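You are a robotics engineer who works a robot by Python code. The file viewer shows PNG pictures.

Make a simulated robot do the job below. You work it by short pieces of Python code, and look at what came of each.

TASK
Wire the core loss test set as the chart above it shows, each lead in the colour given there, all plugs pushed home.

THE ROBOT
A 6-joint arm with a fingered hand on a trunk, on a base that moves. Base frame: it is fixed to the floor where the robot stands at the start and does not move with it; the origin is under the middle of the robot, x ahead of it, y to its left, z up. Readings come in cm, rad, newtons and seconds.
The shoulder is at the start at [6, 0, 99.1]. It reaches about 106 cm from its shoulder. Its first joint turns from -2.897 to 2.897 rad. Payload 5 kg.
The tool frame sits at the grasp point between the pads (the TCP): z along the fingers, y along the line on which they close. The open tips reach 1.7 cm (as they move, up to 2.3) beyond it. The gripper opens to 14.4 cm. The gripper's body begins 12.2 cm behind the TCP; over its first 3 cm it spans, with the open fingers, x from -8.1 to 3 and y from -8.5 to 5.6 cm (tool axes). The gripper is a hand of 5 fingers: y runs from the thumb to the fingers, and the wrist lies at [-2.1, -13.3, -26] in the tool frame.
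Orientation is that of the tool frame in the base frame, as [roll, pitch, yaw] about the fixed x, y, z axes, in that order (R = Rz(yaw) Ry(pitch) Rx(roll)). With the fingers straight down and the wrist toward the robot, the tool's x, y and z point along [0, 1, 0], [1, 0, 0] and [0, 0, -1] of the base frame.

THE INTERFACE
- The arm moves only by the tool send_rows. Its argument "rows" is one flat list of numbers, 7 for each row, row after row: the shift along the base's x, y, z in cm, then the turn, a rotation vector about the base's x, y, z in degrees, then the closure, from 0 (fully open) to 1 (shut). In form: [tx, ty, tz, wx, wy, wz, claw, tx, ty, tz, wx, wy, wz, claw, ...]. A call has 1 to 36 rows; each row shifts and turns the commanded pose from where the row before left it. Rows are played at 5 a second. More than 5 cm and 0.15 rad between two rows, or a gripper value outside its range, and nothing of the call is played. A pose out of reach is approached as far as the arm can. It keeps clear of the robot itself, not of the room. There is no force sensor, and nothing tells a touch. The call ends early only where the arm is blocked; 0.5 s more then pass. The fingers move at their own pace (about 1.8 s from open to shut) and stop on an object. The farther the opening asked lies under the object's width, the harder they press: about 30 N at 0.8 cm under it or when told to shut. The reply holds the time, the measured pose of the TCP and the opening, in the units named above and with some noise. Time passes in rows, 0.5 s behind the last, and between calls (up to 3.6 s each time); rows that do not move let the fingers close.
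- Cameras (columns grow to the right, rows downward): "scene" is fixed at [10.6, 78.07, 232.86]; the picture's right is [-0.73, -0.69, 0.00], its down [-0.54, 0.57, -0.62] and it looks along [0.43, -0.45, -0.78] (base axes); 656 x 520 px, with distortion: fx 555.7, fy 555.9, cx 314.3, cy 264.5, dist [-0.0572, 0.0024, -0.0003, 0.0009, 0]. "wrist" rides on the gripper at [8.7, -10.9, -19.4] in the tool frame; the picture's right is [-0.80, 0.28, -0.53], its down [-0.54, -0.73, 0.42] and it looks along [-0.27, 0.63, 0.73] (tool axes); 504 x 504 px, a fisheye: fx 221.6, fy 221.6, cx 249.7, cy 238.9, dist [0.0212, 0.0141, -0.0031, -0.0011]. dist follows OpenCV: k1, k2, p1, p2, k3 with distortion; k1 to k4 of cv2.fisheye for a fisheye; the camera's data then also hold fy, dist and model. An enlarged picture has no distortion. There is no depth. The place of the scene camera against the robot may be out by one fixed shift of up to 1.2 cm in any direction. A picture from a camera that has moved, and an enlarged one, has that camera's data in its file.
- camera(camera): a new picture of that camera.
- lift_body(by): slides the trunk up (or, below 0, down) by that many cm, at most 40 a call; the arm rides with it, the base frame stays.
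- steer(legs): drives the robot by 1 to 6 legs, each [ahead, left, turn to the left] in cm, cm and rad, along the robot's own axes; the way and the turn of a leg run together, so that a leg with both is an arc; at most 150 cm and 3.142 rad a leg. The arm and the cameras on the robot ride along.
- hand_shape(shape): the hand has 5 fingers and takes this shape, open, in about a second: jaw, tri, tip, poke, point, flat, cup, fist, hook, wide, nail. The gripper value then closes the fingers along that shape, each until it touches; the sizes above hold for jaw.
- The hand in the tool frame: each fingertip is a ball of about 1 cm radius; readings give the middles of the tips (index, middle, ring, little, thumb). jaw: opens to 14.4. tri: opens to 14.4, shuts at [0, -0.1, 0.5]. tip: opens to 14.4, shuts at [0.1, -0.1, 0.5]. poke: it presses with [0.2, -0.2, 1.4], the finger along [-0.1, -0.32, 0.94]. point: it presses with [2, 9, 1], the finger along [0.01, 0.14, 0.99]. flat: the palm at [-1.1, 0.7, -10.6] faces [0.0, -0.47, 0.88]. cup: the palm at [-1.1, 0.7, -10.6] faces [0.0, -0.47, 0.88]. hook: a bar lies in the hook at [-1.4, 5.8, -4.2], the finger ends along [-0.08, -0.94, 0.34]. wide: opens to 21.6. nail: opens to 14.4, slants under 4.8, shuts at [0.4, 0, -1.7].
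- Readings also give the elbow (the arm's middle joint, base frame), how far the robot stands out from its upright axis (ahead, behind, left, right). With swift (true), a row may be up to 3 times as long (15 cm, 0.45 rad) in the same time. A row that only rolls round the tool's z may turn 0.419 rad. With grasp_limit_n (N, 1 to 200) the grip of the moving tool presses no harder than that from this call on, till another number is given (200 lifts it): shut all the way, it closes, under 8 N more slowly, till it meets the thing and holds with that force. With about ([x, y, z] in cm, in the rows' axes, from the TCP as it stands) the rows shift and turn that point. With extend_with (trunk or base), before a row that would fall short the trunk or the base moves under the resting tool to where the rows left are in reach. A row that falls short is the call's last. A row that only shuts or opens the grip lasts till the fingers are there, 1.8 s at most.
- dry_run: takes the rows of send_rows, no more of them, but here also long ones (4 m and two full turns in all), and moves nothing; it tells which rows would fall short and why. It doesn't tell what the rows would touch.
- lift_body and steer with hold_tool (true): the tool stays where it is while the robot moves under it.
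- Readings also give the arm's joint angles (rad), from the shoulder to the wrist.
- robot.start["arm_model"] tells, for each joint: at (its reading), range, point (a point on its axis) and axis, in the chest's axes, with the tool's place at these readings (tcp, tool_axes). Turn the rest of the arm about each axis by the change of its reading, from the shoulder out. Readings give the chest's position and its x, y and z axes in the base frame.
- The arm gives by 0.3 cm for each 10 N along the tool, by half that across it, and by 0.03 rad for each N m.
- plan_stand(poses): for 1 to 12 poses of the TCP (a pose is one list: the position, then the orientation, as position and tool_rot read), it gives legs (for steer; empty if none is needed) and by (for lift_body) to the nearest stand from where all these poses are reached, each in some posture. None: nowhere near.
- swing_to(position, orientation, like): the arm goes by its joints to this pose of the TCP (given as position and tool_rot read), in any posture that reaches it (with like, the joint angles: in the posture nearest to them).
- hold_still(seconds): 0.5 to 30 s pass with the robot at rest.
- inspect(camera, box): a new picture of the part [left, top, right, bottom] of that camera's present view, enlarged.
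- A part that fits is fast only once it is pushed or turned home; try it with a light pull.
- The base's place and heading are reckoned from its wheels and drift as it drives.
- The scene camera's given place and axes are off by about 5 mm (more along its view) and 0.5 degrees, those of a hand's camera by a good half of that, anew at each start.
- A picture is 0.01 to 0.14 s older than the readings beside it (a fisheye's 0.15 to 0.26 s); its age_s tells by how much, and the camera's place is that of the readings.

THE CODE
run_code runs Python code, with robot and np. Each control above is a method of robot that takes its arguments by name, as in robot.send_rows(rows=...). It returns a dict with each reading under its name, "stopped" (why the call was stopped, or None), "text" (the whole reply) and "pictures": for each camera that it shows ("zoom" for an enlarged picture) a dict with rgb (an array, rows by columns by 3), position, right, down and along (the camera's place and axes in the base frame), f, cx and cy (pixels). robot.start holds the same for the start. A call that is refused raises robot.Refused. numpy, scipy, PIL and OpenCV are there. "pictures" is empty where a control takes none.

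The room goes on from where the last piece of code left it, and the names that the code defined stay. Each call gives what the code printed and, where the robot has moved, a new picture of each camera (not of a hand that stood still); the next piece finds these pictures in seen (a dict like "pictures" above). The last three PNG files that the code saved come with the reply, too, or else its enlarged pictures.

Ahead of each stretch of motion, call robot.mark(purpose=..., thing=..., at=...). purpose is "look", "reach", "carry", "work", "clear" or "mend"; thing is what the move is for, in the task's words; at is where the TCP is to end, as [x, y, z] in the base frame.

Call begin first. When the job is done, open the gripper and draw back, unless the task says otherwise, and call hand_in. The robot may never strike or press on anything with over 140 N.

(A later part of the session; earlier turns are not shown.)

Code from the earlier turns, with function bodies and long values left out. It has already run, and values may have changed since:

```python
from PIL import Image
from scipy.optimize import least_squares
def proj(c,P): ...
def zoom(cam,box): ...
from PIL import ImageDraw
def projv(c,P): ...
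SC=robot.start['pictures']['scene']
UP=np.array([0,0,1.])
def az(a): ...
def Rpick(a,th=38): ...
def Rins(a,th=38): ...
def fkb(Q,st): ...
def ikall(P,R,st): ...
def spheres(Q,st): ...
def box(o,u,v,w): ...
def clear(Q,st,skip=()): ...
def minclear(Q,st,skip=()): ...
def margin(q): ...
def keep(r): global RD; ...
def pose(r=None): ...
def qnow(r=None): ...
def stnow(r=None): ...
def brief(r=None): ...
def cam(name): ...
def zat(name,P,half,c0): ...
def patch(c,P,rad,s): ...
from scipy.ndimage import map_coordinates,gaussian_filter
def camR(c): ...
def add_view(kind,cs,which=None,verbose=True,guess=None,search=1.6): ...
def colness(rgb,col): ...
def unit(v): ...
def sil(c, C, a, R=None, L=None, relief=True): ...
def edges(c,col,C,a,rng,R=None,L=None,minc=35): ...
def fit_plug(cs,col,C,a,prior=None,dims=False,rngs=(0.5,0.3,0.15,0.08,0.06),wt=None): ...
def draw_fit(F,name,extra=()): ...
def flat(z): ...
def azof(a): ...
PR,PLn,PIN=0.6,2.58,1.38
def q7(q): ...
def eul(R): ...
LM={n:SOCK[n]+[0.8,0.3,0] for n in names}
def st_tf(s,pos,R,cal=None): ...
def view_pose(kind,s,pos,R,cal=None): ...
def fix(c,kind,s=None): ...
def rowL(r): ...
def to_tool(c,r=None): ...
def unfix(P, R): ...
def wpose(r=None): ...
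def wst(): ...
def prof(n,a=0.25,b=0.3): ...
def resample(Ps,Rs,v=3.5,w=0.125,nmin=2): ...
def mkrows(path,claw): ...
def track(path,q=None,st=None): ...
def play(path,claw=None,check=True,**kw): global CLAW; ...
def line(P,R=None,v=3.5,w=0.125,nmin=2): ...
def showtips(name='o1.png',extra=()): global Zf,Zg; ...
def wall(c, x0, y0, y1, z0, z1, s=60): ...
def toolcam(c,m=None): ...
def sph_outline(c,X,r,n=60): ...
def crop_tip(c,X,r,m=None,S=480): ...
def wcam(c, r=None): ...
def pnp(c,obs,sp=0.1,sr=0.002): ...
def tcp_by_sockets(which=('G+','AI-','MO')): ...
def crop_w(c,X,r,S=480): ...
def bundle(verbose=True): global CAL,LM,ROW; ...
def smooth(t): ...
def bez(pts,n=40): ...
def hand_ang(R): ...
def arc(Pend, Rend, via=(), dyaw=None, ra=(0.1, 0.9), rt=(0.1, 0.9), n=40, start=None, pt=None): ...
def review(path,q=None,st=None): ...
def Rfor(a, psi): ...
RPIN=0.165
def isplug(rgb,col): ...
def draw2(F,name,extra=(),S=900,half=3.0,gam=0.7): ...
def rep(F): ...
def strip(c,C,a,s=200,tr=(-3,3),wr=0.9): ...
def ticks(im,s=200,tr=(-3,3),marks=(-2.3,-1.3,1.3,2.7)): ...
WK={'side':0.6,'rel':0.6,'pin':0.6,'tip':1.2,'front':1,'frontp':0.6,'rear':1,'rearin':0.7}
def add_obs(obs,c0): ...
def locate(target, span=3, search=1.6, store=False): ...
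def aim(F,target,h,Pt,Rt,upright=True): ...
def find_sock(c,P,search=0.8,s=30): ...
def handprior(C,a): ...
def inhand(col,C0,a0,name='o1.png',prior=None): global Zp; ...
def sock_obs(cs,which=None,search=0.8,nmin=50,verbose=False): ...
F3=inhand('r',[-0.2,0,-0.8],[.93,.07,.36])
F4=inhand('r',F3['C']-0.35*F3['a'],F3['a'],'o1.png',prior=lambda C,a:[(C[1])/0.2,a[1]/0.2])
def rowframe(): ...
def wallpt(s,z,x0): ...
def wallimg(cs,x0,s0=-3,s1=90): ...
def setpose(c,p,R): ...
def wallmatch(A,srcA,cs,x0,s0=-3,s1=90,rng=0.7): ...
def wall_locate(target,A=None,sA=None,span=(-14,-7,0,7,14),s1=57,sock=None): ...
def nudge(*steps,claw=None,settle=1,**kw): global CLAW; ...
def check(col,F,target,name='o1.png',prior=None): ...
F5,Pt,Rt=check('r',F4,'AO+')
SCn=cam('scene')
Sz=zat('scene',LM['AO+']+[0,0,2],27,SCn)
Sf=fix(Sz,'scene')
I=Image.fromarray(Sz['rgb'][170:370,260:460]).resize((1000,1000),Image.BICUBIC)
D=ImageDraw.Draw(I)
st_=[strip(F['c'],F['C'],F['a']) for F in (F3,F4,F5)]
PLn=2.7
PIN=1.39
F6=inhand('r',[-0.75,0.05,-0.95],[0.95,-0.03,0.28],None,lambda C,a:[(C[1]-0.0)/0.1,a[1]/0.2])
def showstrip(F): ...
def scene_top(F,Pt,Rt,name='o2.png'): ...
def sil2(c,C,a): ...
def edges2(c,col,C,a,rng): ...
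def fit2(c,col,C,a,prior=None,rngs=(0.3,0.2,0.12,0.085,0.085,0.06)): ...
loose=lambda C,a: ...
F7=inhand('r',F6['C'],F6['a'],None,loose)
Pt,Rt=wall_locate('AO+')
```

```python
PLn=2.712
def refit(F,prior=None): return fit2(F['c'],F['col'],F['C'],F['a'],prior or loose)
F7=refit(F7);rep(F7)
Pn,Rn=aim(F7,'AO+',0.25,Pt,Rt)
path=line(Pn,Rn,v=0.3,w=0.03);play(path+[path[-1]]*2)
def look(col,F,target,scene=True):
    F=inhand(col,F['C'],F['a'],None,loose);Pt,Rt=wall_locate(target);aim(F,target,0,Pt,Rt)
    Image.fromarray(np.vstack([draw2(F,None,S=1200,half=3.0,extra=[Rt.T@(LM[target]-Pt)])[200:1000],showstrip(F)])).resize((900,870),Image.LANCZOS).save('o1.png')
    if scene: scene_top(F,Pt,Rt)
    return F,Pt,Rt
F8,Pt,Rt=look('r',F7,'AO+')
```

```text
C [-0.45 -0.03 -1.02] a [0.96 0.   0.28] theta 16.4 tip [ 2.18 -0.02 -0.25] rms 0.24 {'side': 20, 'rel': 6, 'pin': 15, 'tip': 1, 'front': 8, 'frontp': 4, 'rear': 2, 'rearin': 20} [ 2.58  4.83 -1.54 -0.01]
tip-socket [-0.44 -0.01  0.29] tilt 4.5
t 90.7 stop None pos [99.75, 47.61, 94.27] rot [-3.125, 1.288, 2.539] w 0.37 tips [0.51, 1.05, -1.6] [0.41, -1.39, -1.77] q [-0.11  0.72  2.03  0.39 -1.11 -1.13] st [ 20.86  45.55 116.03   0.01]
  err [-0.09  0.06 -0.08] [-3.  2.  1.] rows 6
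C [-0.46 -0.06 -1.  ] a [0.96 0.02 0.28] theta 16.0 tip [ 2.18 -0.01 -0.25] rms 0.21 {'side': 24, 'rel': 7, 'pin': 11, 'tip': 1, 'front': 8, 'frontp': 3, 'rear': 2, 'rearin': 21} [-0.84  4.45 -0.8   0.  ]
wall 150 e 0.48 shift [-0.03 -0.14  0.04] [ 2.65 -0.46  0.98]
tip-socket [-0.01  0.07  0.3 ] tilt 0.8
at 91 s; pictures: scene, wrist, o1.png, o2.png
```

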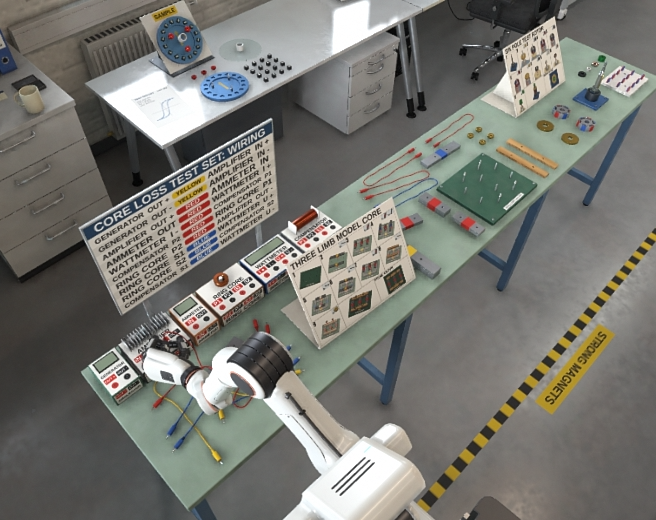

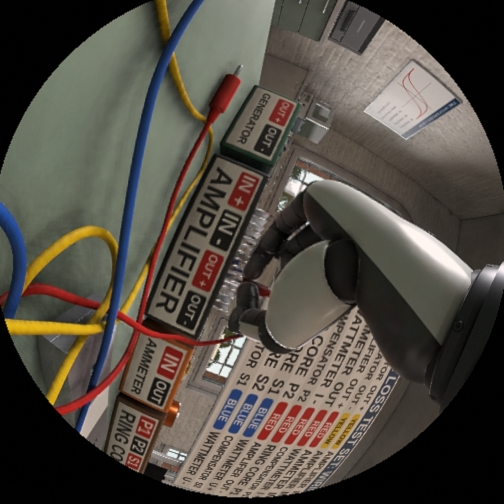

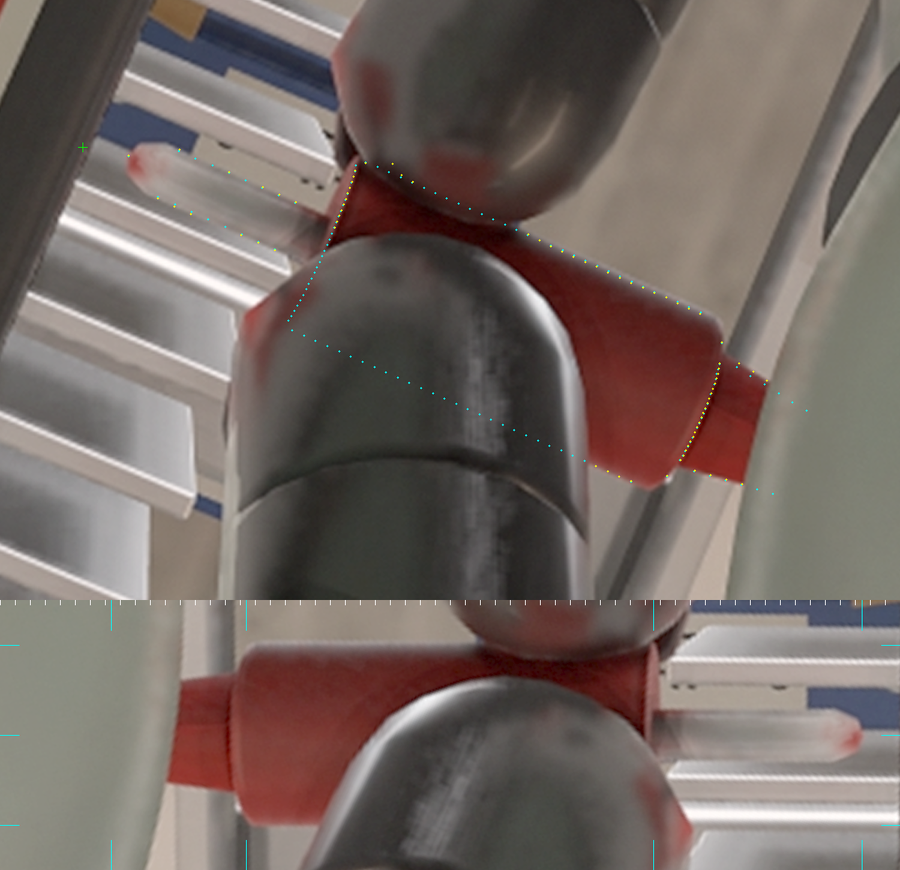

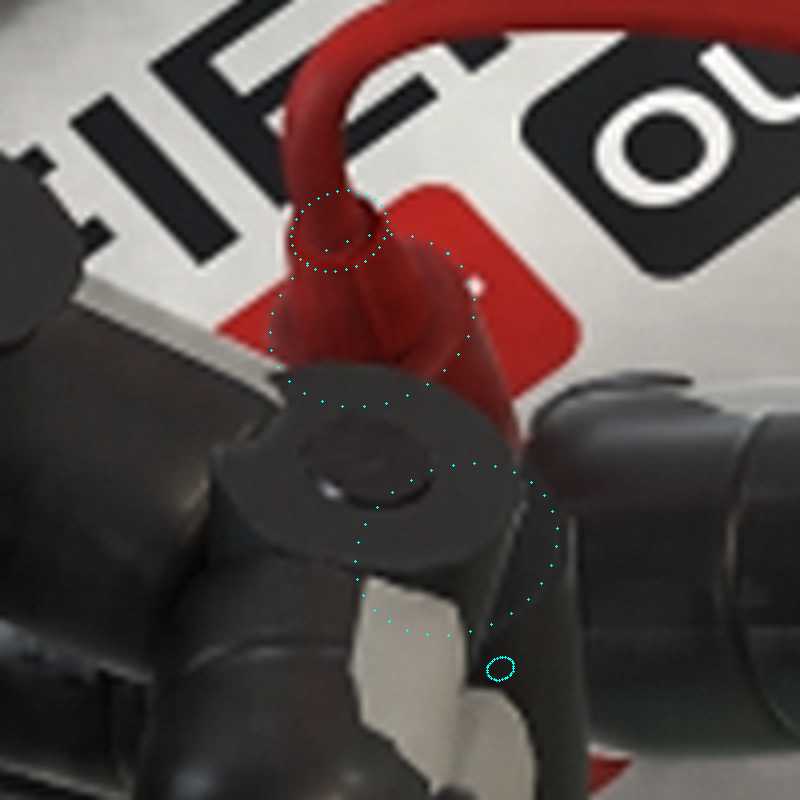

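```python
nudge([0.0,-0.06,-0.2],[0,0,-0.25],[0,0,-0.25],settle=2)
F9,Pt,Rt=look('r',F8,'AO+',scene=False)
```

```text
t 91.8 stop None pos [99.97, 47.56, 93.73] rot [-3.125, 1.288, 2.539] w 0.39 tips [0.51, 1.05, -1.6] [0.41, -1.39, -1.77] q [-0.11  0.73  2.02  0.39 -1.12 -1.13] st [ 20.85  45.55 116.03   0.01]
C [-0.51 -0.02 -0.93] a [0.96 0.02 0.27] theta 15.7 tip [ 2.13  0.02 -0.18] rms 0.30 {'side': 27, 'rel': 7, 'pin': 9, 'tip': 0, 'front': 9, 'frontp': 3, 'rear': 2, 'rearin': 20} [ 3.29 13.89 -2.45  0.01]
wall 150 e 0.50 shift [-0.18 -0.18 -0.02] [2.21 0.19 0.09]
tip-socket [ 0.14 -0.04 -0.26] tilt 0.8
at 92 s; pictures: scene, wrist, o1.png
```

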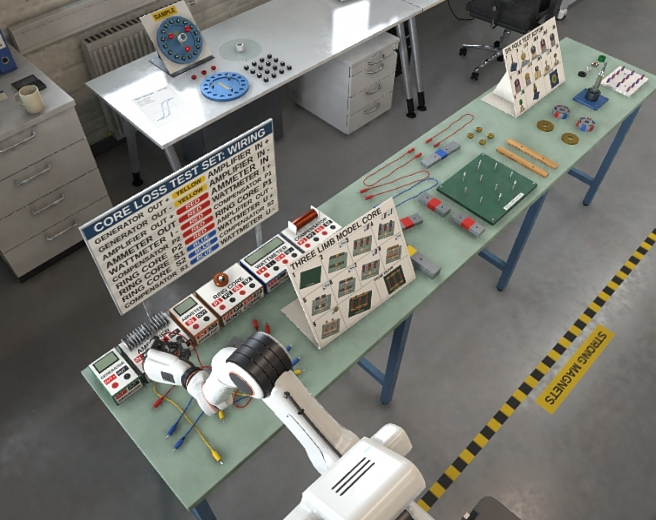

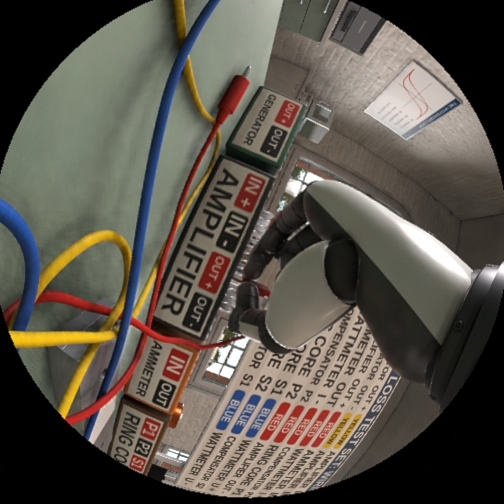

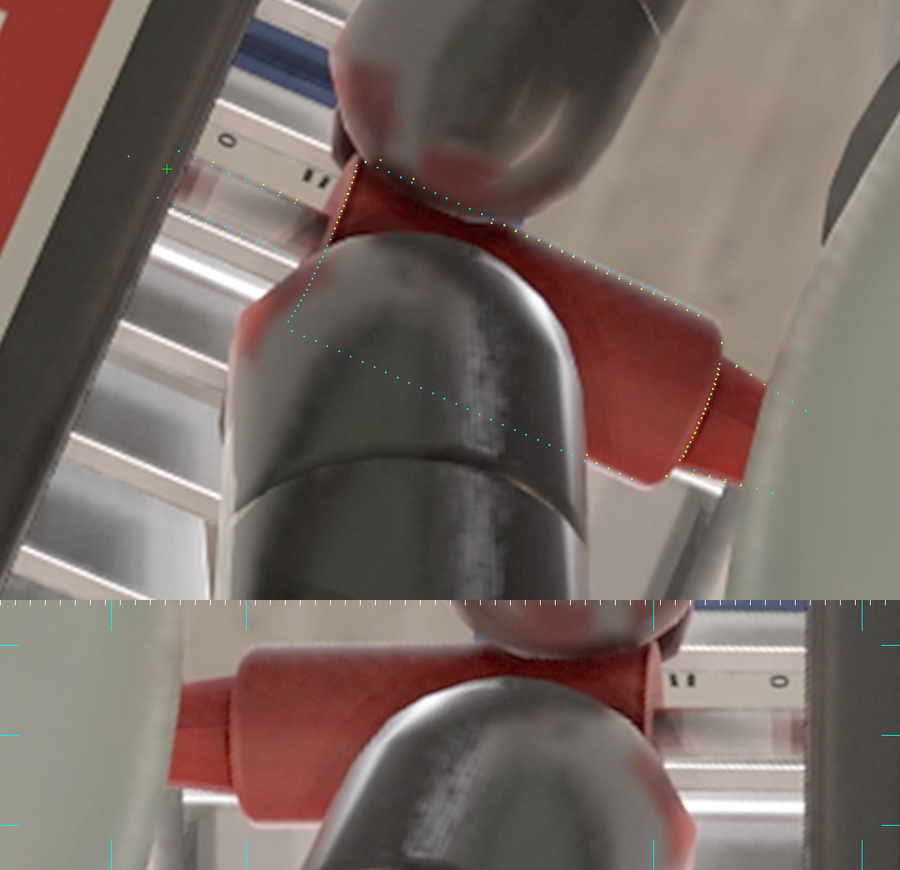

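```python
nudge([0.0,0,-0.2],[0,0,-0.2],[0,0,-0.2],settle=2)
F10,Pt,Rt=look('r',F9,'AO+',scene=False)
```

```text
t 92.9 stop None pos [99.87, 47.48, 93.07] rot [-3.118, 1.29, 2.55] w 0.37 tips [0.51, 1.05, -1.6] [0.41, -1.39, -1.77] q [-0.11  0.75  2.02  0.39 -1.14 -1.12] st [ 20.82  45.55 116.03   0.01]
C [-0.63  0.04 -0.9 ] a [0.96 0.01 0.28] theta 16.0 tip [ 2.01  0.07 -0.15] rms 0.23 {'side': 28, 'rel': 4, 'pin': 4, 'tip': 1, 'front': 9, 'frontp': 1, 'rear': 2, 'rearin': 19} [ 3.27  1.92 -2.75  0.04]
wall 145 e 0.52 shift [-0.1  -0.08  0.03] [-1.36 -0.77  2.27]
tip-socket [ 0.2  -0.03 -0.78] tilt 0.4
at 93 s; pictures: scene, wrist, o1.png
```

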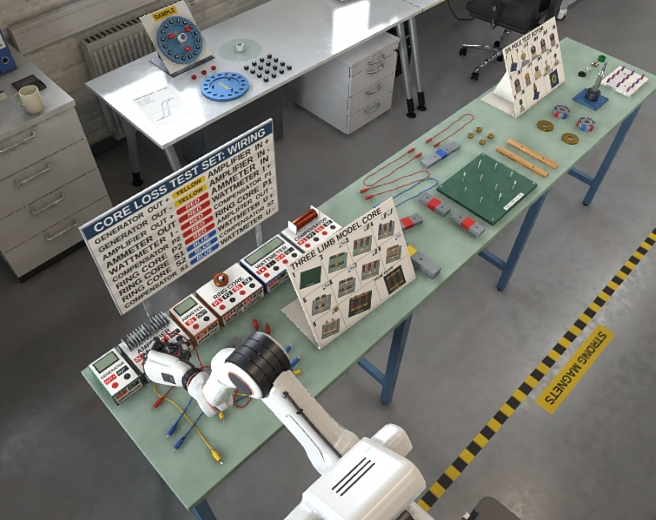

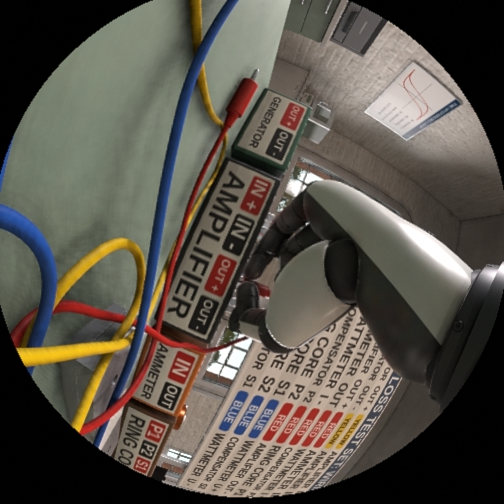

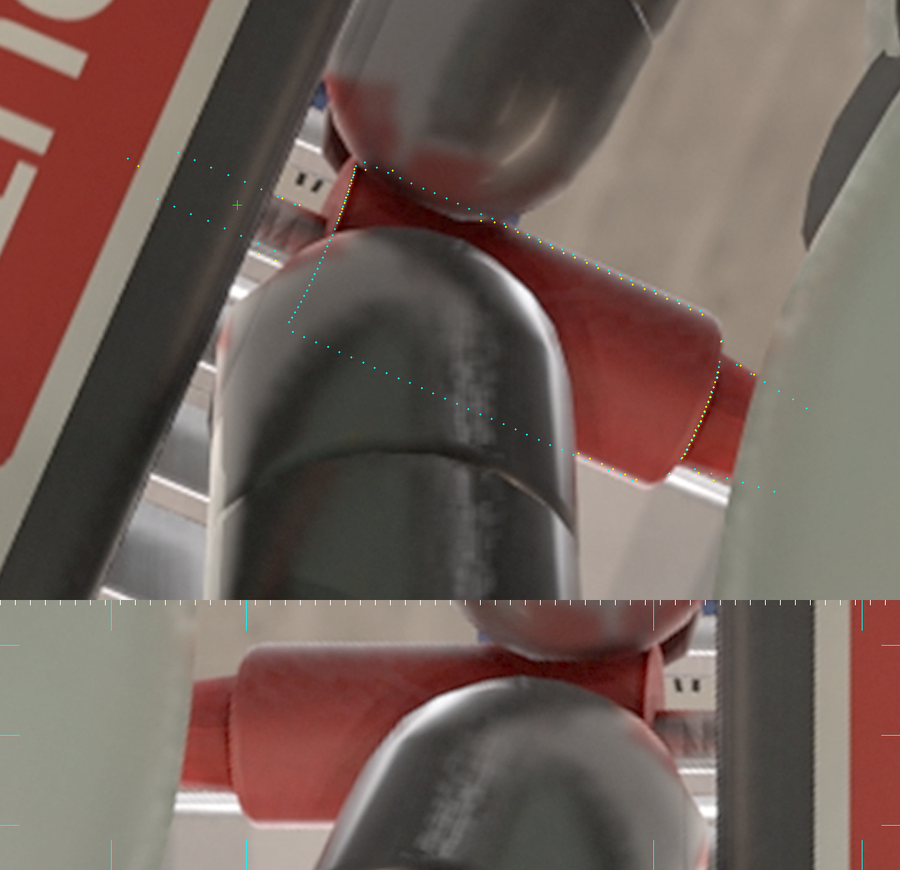

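```python
h=az(hand_ang(wpose()[1])[0]);print(h)
nudge([0,0,0.1],claw=0.86,settle=2)
d=-0.55*h+[0,0,1.25];nudge(d/3,d/3,d/3,settle=1)
F11,Pt,Rt=look('r',dict(C=Rt.T@(LM['AO+']+[0,0,1.95]-Pt-d-[0,0,0.1]),a=F10['a']),'AO+')
```

```text
[-0.82  0.58  0.  ]
t 94.0 stop None pos [99.84, 47.7, 93.07] rot [-3.12, 1.287, 2.545] w 1.71 tips [0.43, 2.01, -1.62] [0.27, -2.06, -1.79] q [-0.11  0.75  2.02  0.39 -1.14 -1.12] st [ 20.87  45.55 116.02   0.01]
t 95.2 stop None pos [100.46, 47.33, 94.28] rot [-3.116, 1.289, 2.547] w 2.03 tips [0.33, 2.09, -1.58] [0.21, -2.15, -1.73] q [-0.1   0.72  2.01  0.37 -1.1  -1.13] st [ 20.87  45.55 116.03   0.01]
C [ 0.94 -0.12 -1.38] a [ 0.98 -0.03  0.2 ] theta 11.6 tip [ 3.63 -0.2  -0.83] rms 0.43 {'side': 53, 'rel': 12, 'pin': 5, 'tip': 1, 'front': 16, 'frontp': 11, 'rear': 2, 'rearin': 20} [ 0.17  2.73 -1.02 -0.05]
wall 150 e 0.47 shift [-0.21 -0.27  0.1 ] [2.96 0.25 2.29]
tip-socket [-0.39  0.05 -0.86] tilt 5.2
at 95 s; pictures: scene, wrist, o1.png, o2.png
```

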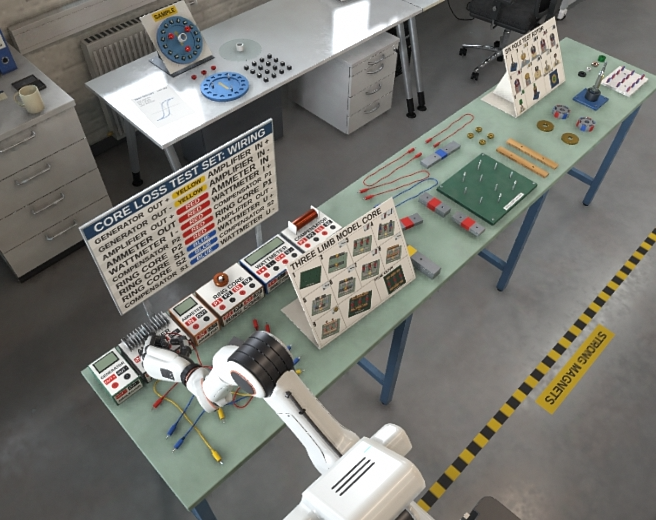

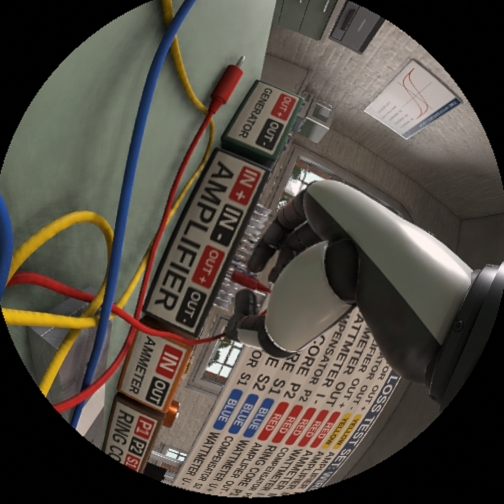

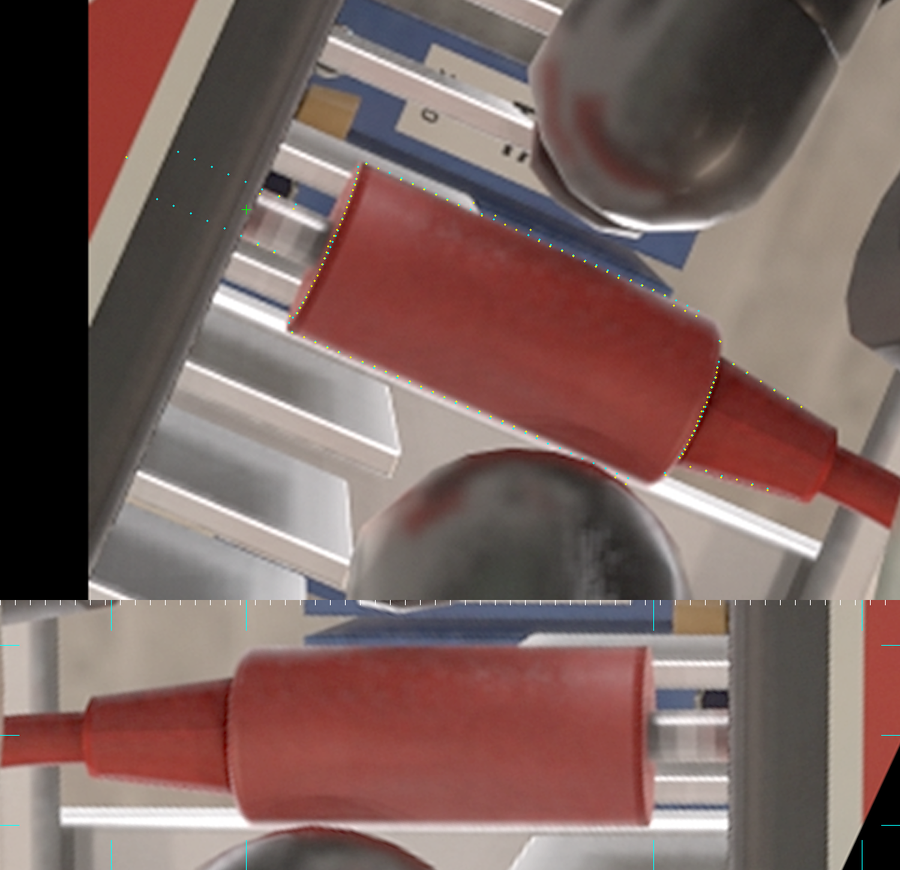

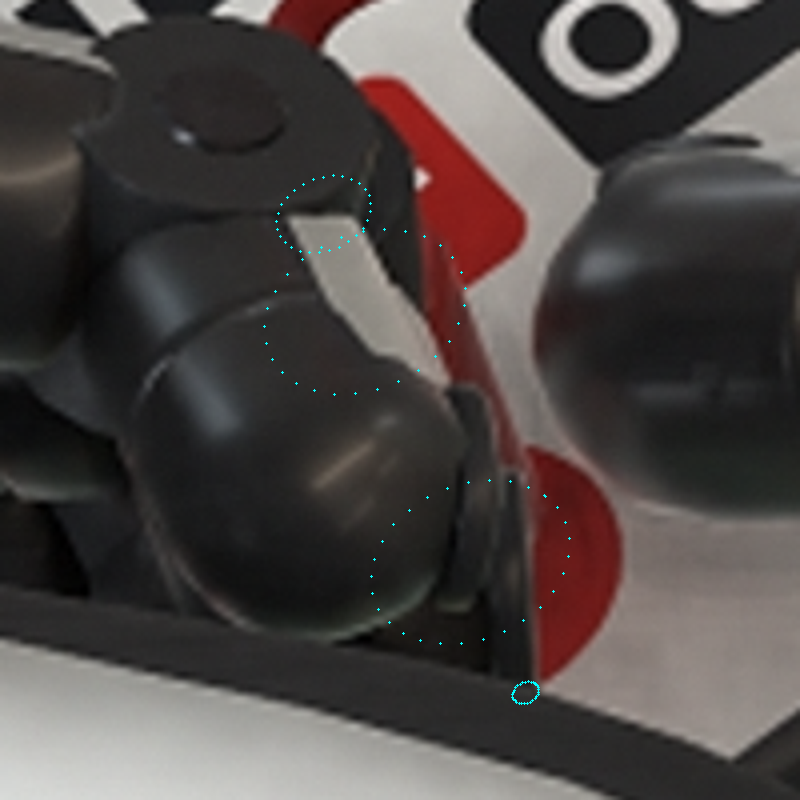

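```python
nudge(-0.2*h,settle=0)
nudge([0,0,0],claw=1,settle=2,grasp_limit_n=20)
nudge([0,0,-0.25],[0,0,-0.25],[0,0,-0.25],[0,0,-0.15],settle=2)
F12,Pt,Rt=look('r',dict(C=np.array([0.8,0,-1.4]),a=F10['a']),'AO+',scene=False)
```

```text
t 95.7 stop None pos [100.59, 47.06, 94.34] rot [-3.121, 1.289, 2.544] w 2.03 tips [0.33, 2.09, -1.58] [0.21, -2.15, -1.73] q [-0.1   0.72  2.01  0.37 -1.1  -1.13] st [ 20.87  45.54 116.03   0.01]
t 97.6 stop None pos [100.63, 47.09, 94.33] rot [-3.121, 1.289, 2.544] w 0.73 tips [0.53, 1.18, -1.61] [0.28, -1.45, -1.92] q [-0.1   0.73  2.01  0.37 -1.1  -1.13] st [ 21.06  45.47 116.04   0.01]
t 99.0 stop None pos [100.69, 47.12, 94.05] rot [3.135, 1.292, 2.518] w 0.74 tips [0.53, 1.18, -1.61] [0.17, -1.54, -1.95] q [-0.1   0.74  2.    0.37 -1.11 -1.12] st [ 20.9   45.52 116.07   0.01]
C [ 0.72 -0.04 -1.62] a [ 0.96 -0.06  0.25] theta 14.8 tip [ 3.37 -0.21 -0.92] rms 0.27 {'side': 34, 'rel': 12, 'pin': 2, 'tip': 0, 'front': 17, 'frontp': 11, 'rear': 1, 'rearin': 19} [-1.81  1.83 -1.21  0.03]
wall 150 e 0.55 shift [-0.16 -0.12 -0.  ] [2.87 0.56 1.13]
tip-socket [-0.1   0.   -0.92] tilt 3.7
at 99 s; pictures: scene, wrist, o1.png
```

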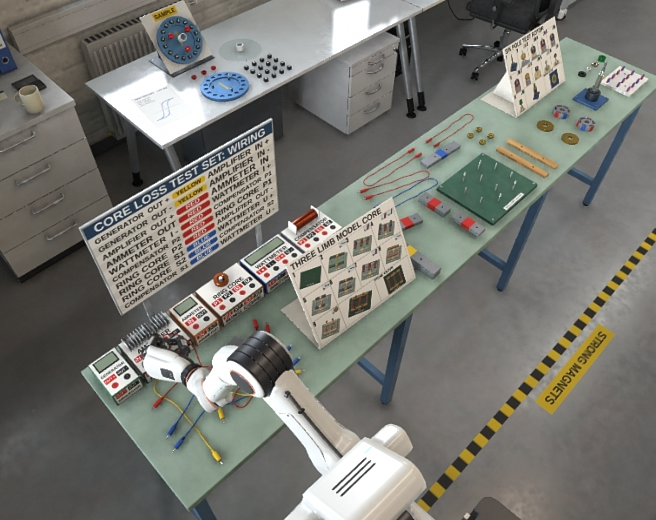

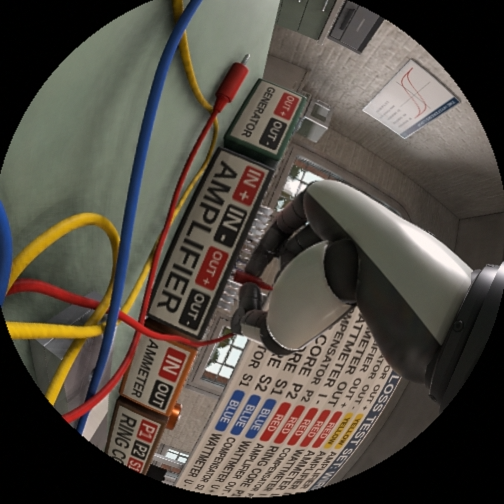

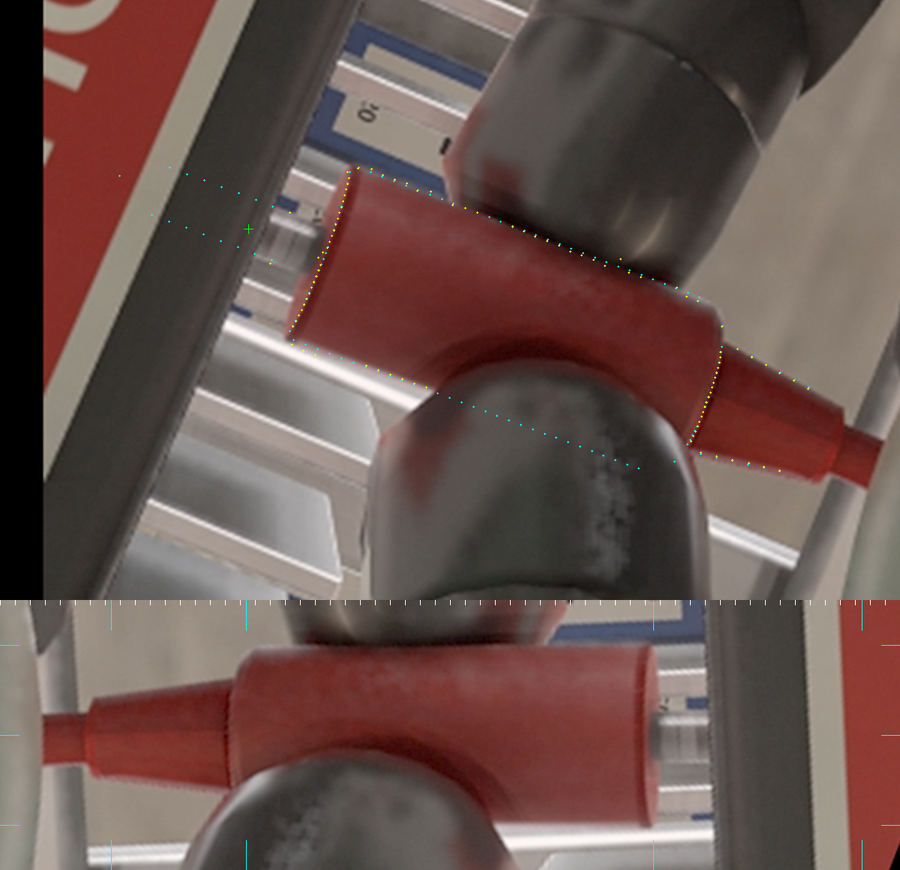

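```python
nudge([0,0,0],[0,0,-0.2],[0,0,-0.2],[0,0,-0.2],settle=2,grasp_limit_n=30)
F12,Pt,Rt=look('r',F12,'AO+',scene=False)
```

```text
t 100.3 stop None pos [100.74, 47.18, 93.86] rot [3.117, 1.293, 2.504] w 0.73 tips [0.59, 1.23, -1.69] [0.04, -1.37, -1.94] q [-0.1   0.75  2.    0.37 -1.12 -1.11] st [ 20.92  45.55 116.01   0.01]
C [ 0.58 -0.05 -1.75] a [ 0.96 -0.1   0.25] theta 14.4 tip [ 3.22 -0.33 -1.07] rms 0.26 {'side': 35, 'rel': 12, 'pin': 1, 'tip': 0, 'front': 16, 'frontp': 8, 'rear': 1, 'rearin': 19} [-2.08 -2.58 -2.12  0.06]
wall 150 e 0.49 shift [-0.18 -0.16 -0.03] [ 0.73 -0.1   0.32]
tip-socket [-0.21 -0.01 -0.96] tilt 5.7
at 101 s; pictures: scene, wrist, o1.png
```

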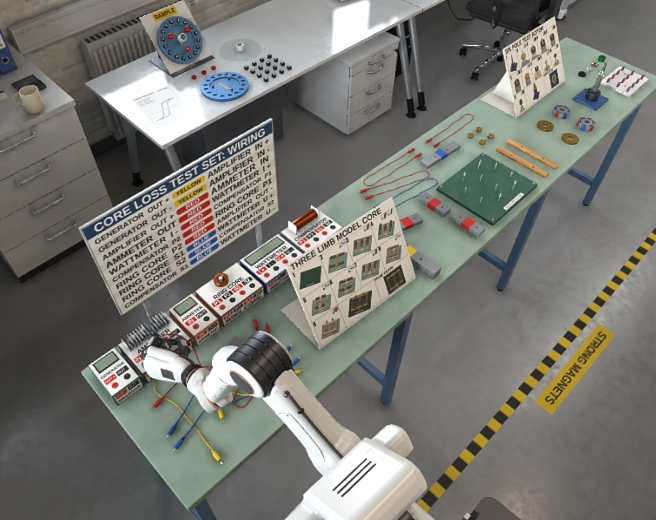

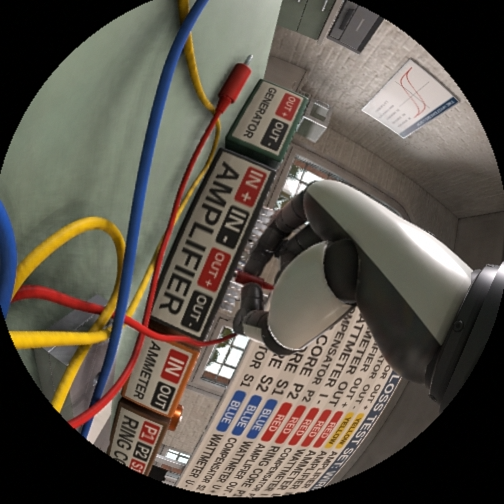

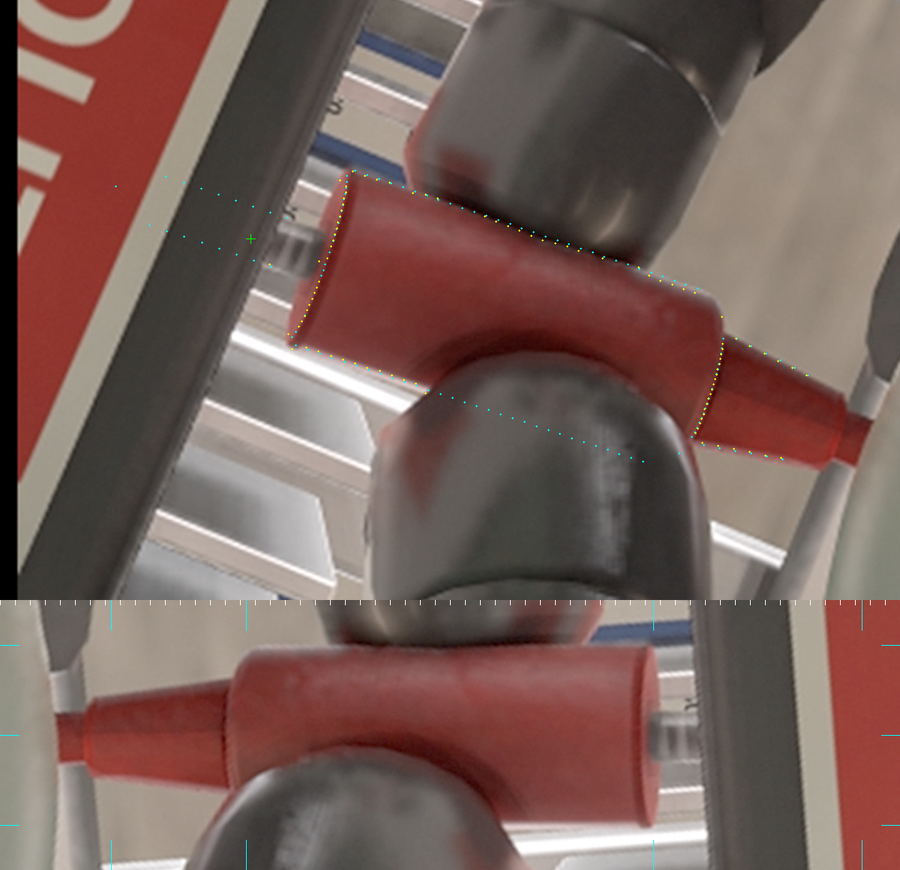

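```python
WK['tip']=0.0001
nudge([0,0,0.35],[0,0,0.35],[0,0,0.35],settle=2)
F13,Pt,Rt=look('r',F12,'AO+',scene=True);print(Rt@F13['a'])
```

```text
t 101.6 stop None pos [100.61, 47.09, 93.97] rot [3.13, 1.289, 2.513] w 0.72 tips [0.6, 1.2, -1.69] [0.12, -1.4, -1.85] q [-0.1   0.74  2.    0.37 -1.11 -1.12] st [ 21.01  45.48 116.04   0.01]
C [ 0.71 -0.01 -1.66] a [ 0.96 -0.07  0.27] theta 15.5 tip [ 3.35 -0.19 -0.92] rms 0.32 {'side': 35, 'rel': 12, 'pin': 2, 'tip': 0, 'front': 17, 'frontp': 11, 'rear': 1, 'rearin': 18} [-1.23  2.22 -1.39  0.02]
wall 150 e 0.48 shift [-0.12 -0.1   0.02] [ 2.06 -0.27 -0.06]
tip-socket [-0.14  0.01 -0.95] tilt 3.7
[-0.05 -0.05 -1.  ]
at 102 s; pictures: scene, wrist, o1.png, o2.png
```

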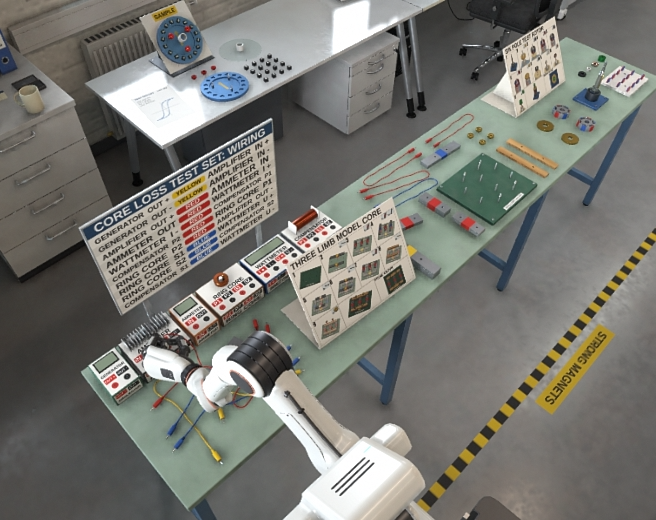

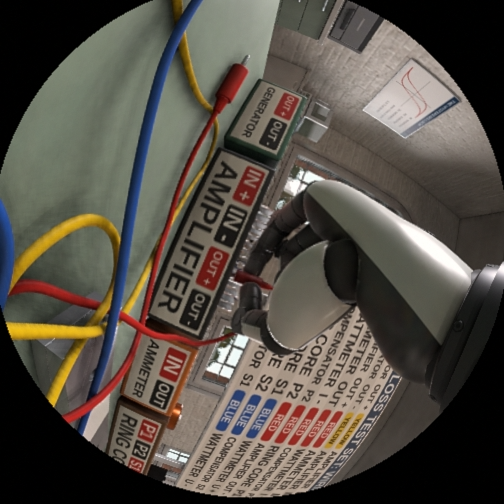

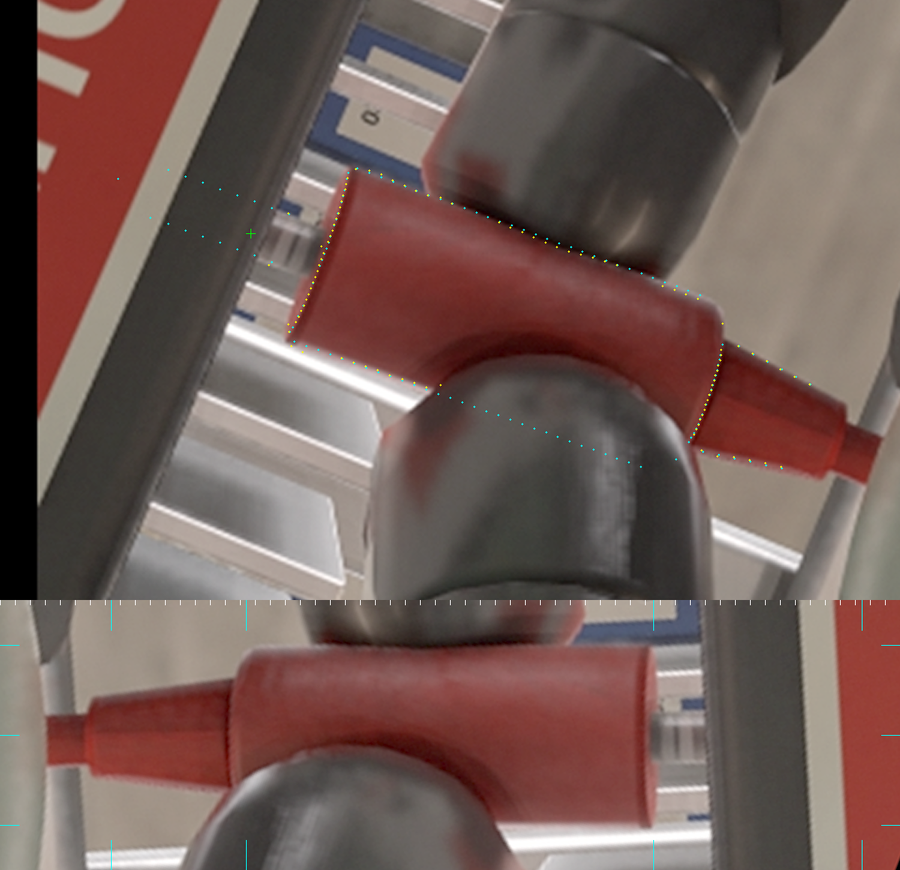

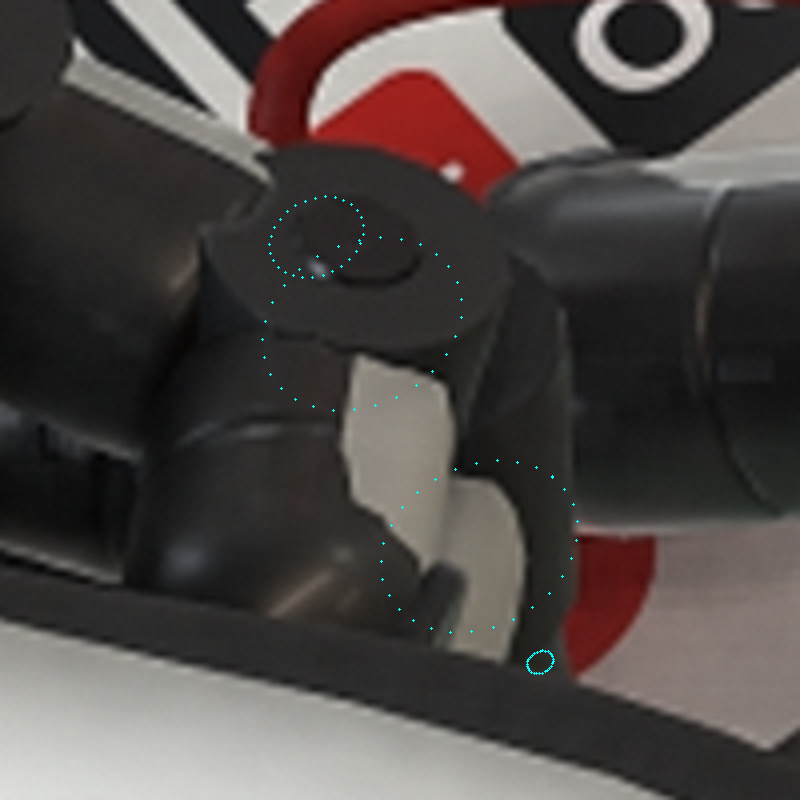

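```python
nudge([-0.08,-0.08,0.05],[-0.08,-0.08,0],[-0.03,-0.05,-0.25],[-0.03,-0.05,-0.25],[-0.02,-0.03,-0.2],settle=2)
F13,Pt,Rt=look('r',F13,'AO+',scene=False);print(Rt@F13['a'])
```

```text
t 103.2 stop None pos [100.5, 46.91, 93.81] rot [3.12, 1.294, 2.503] w 0.68 tips [0.65, 1.33, -1.56] [0.2, -1.37, -1.87] q [-0.09  0.74  2.01  0.37 -1.13 -1.11] st [ 20.99  45.51 116.05   0.01]
C [ 0.63  0.05 -1.62] a [ 0.96 -0.01  0.28] theta 16.3 tip [ 3.27  0.02 -0.85] rms 0.32 {'side': 33, 'rel': 12, 'pin': 0, 'tip': 0, 'front': 18, 'frontp': 11, 'rear': 1, 'rearin': 18} [ 3.36  0.    1.68 -0.06]
wall 150 e 0.48 shift [-0.13 -0.06  0.06] [ 3.14  0.92 -0.48]
tip-socket [-0.04 -0.02 -1.02] tilt 0.6
[ 0.   -0.01 -1.  ]
at 103 s; pictures: scene, wrist, o1.png
```

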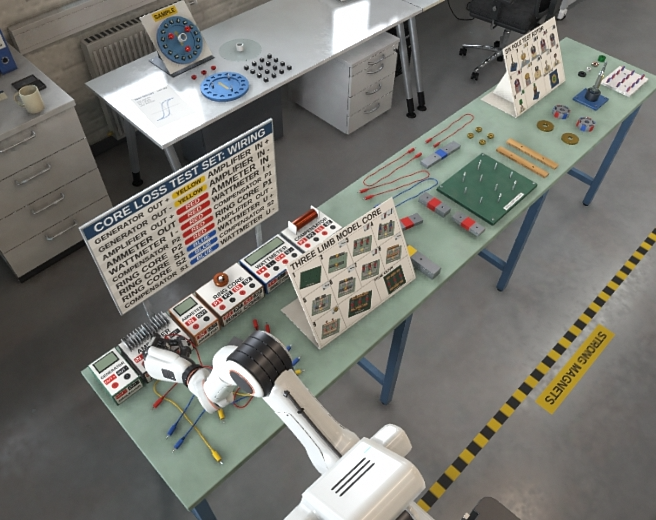

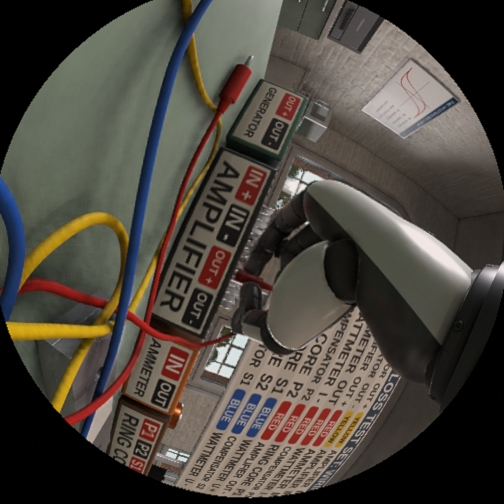

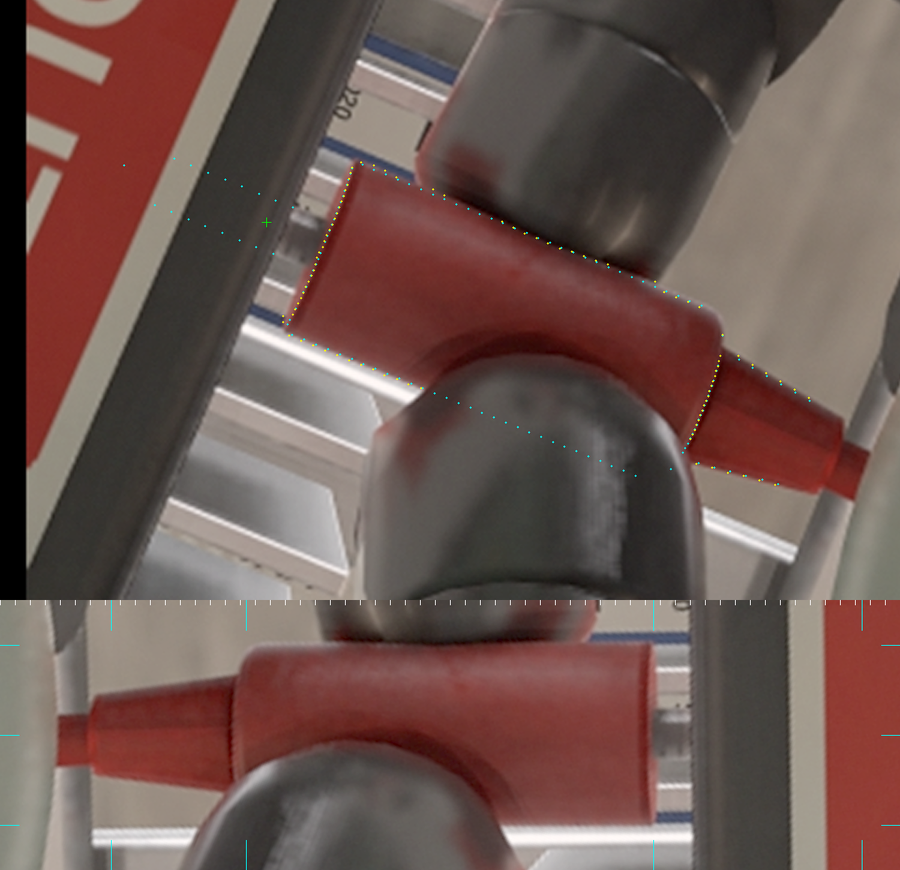

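```python
nudge([-0.02,-0.03,-0.25],[-0.02,-0.03,-0.25],settle=3)
F13,Pt,Rt=look('r',F13,'AO+',scene=False);print(Rt@F13['a'])
```

```text
t 104.3 stop None pos [100.49, 46.95, 93.47] rot [3.121, 1.294, 2.504] w 0.68 tips [0.65, 1.33, -1.56] [0.12, -1.36, -2.03] q [-0.09  0.75  2.    0.37 -1.14 -1.11] st [ 20.85  45.57 116.03   0.01]
C [ 0.33  0.22 -1.42] a [0.94 0.02 0.34] theta 19.8 tip [ 2.91  0.29 -0.49] rms 0.39 {'side': 31, 'rel': 12, 'pin': 0, 'tip': 0, 'front': 18, 'frontp': 11, 'rear': 0, 'rearin': 1} [-2.94  0.    2.6  -0.08]
wall 150 e 0.53 shift [-0.11 -0.12 -0.02] [2.87 1.04 0.3 ]
tip-socket [ 0.49 -0.08 -1.19] tilt 4.3
[ 0.07 -0.01 -1.  ]
at 104 s; pictures: scene, wrist, o1.png
```

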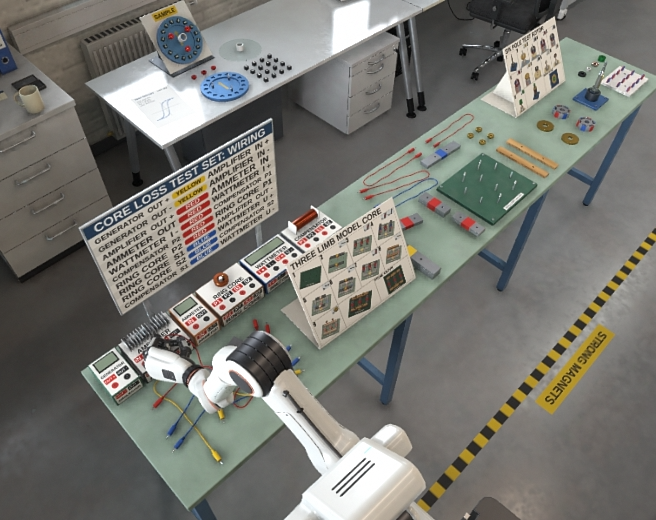

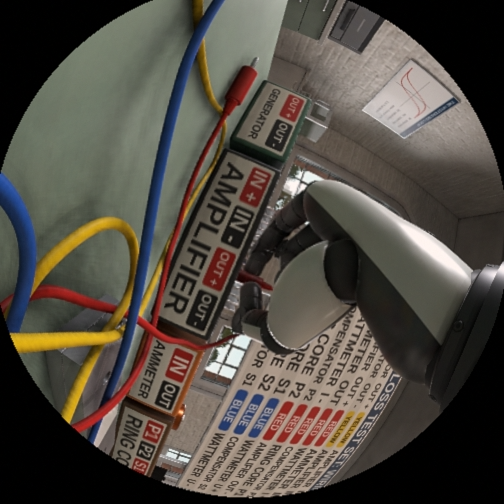

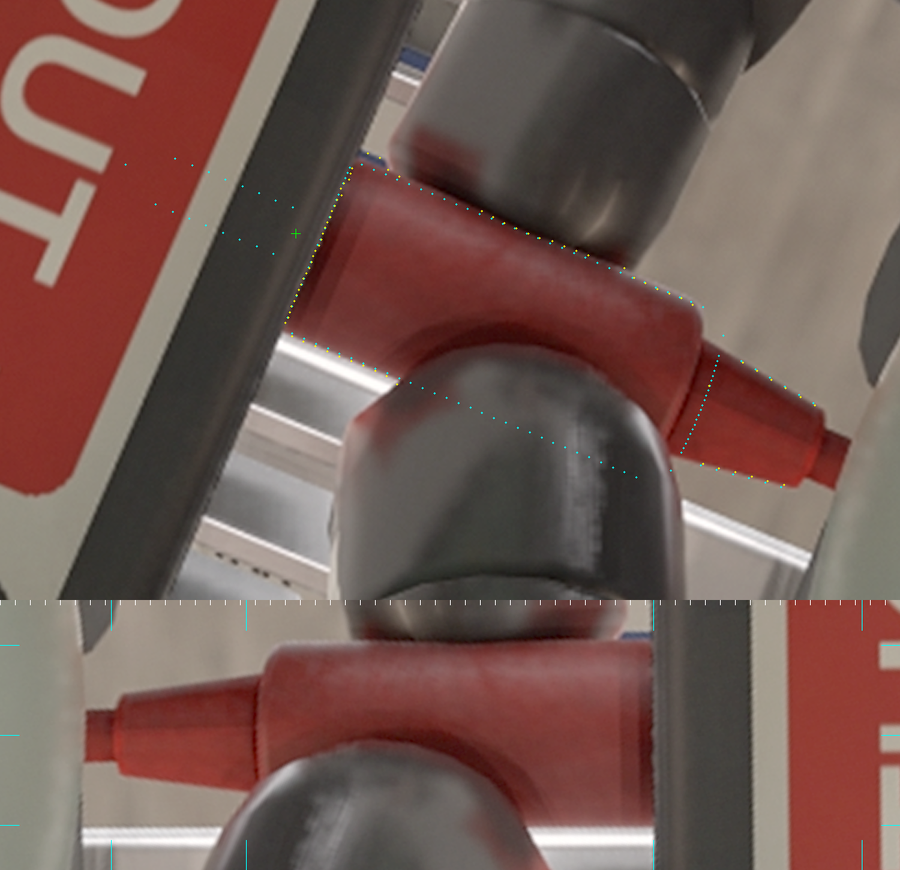

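```python
def depth(F,target,name=None):
    # height of the plug's rear shoulder over the socket, with the plug taken to stand on the socket's axis
    Pt,Rt=wall_locate(target);z=zoom('wrist',[218,252,288,322]);c=toolcam(z);c=setpose(c,Pt+Rt@c['position'],Rt@camR(c))
    im=strip(c,LM[target]+[0,0,PLn/2],-UP);F=dict(c=c,C=LM[target]+[0,0,PLn/2],a=-UP)
    return ticks((255*(im/255.)**0.6).astype(np.uint8),marks=(-PLn/2-.9,-PLn/2,PLn/2))
i0=depth(F13,'AO+')
nudge([0,0,-0.3],settle=2);i1=depth(F13,'AO+')
nudge([0.04,0.06,0.45],[0.04,0.06,0.45],[0,0,0.4],settle=2);i2=depth(F13,'AO+')
Image.fromarray(np.vstack([i0,i1,i2])).save('o1.png')
```

```text
wall 150 e 0.53 shift [-0.11 -0.12 -0.02] [2.86 1.06 0.3 ]
t 105.0 stop None pos [100.5, 46.95, 93.42] rot [3.123, 1.294, 2.508] w 0.69 tips [0.65, 1.33, -1.56] [0.12, -1.36, -2.03] q [-0.09  0.76  2.    0.37 -1.14 -1.11] st [ 20.81  45.57 116.04   0.01]
wall 148 e 0.50 shift [-0.1  -0.13 -0.  ] [0.99 1.26 1.54]
t 106.1 stop None pos [100.34, 46.92, 93.66] rot [3.139, 1.292, 2.521] w 0.64 tips [0.65, 1.33, -1.56] [0.25, -1.53, -1.86] q [-0.1   0.74  2.01  0.37 -1.13 -1.12] st [ 21.08  45.52 116.05   0.01]
wall 150 e 0.50 shift [-0.06 -0.11 -0.03] [ 1.36 -1.61  2.75]
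at 106 s; pictures: scene, wrist, o1.png
```

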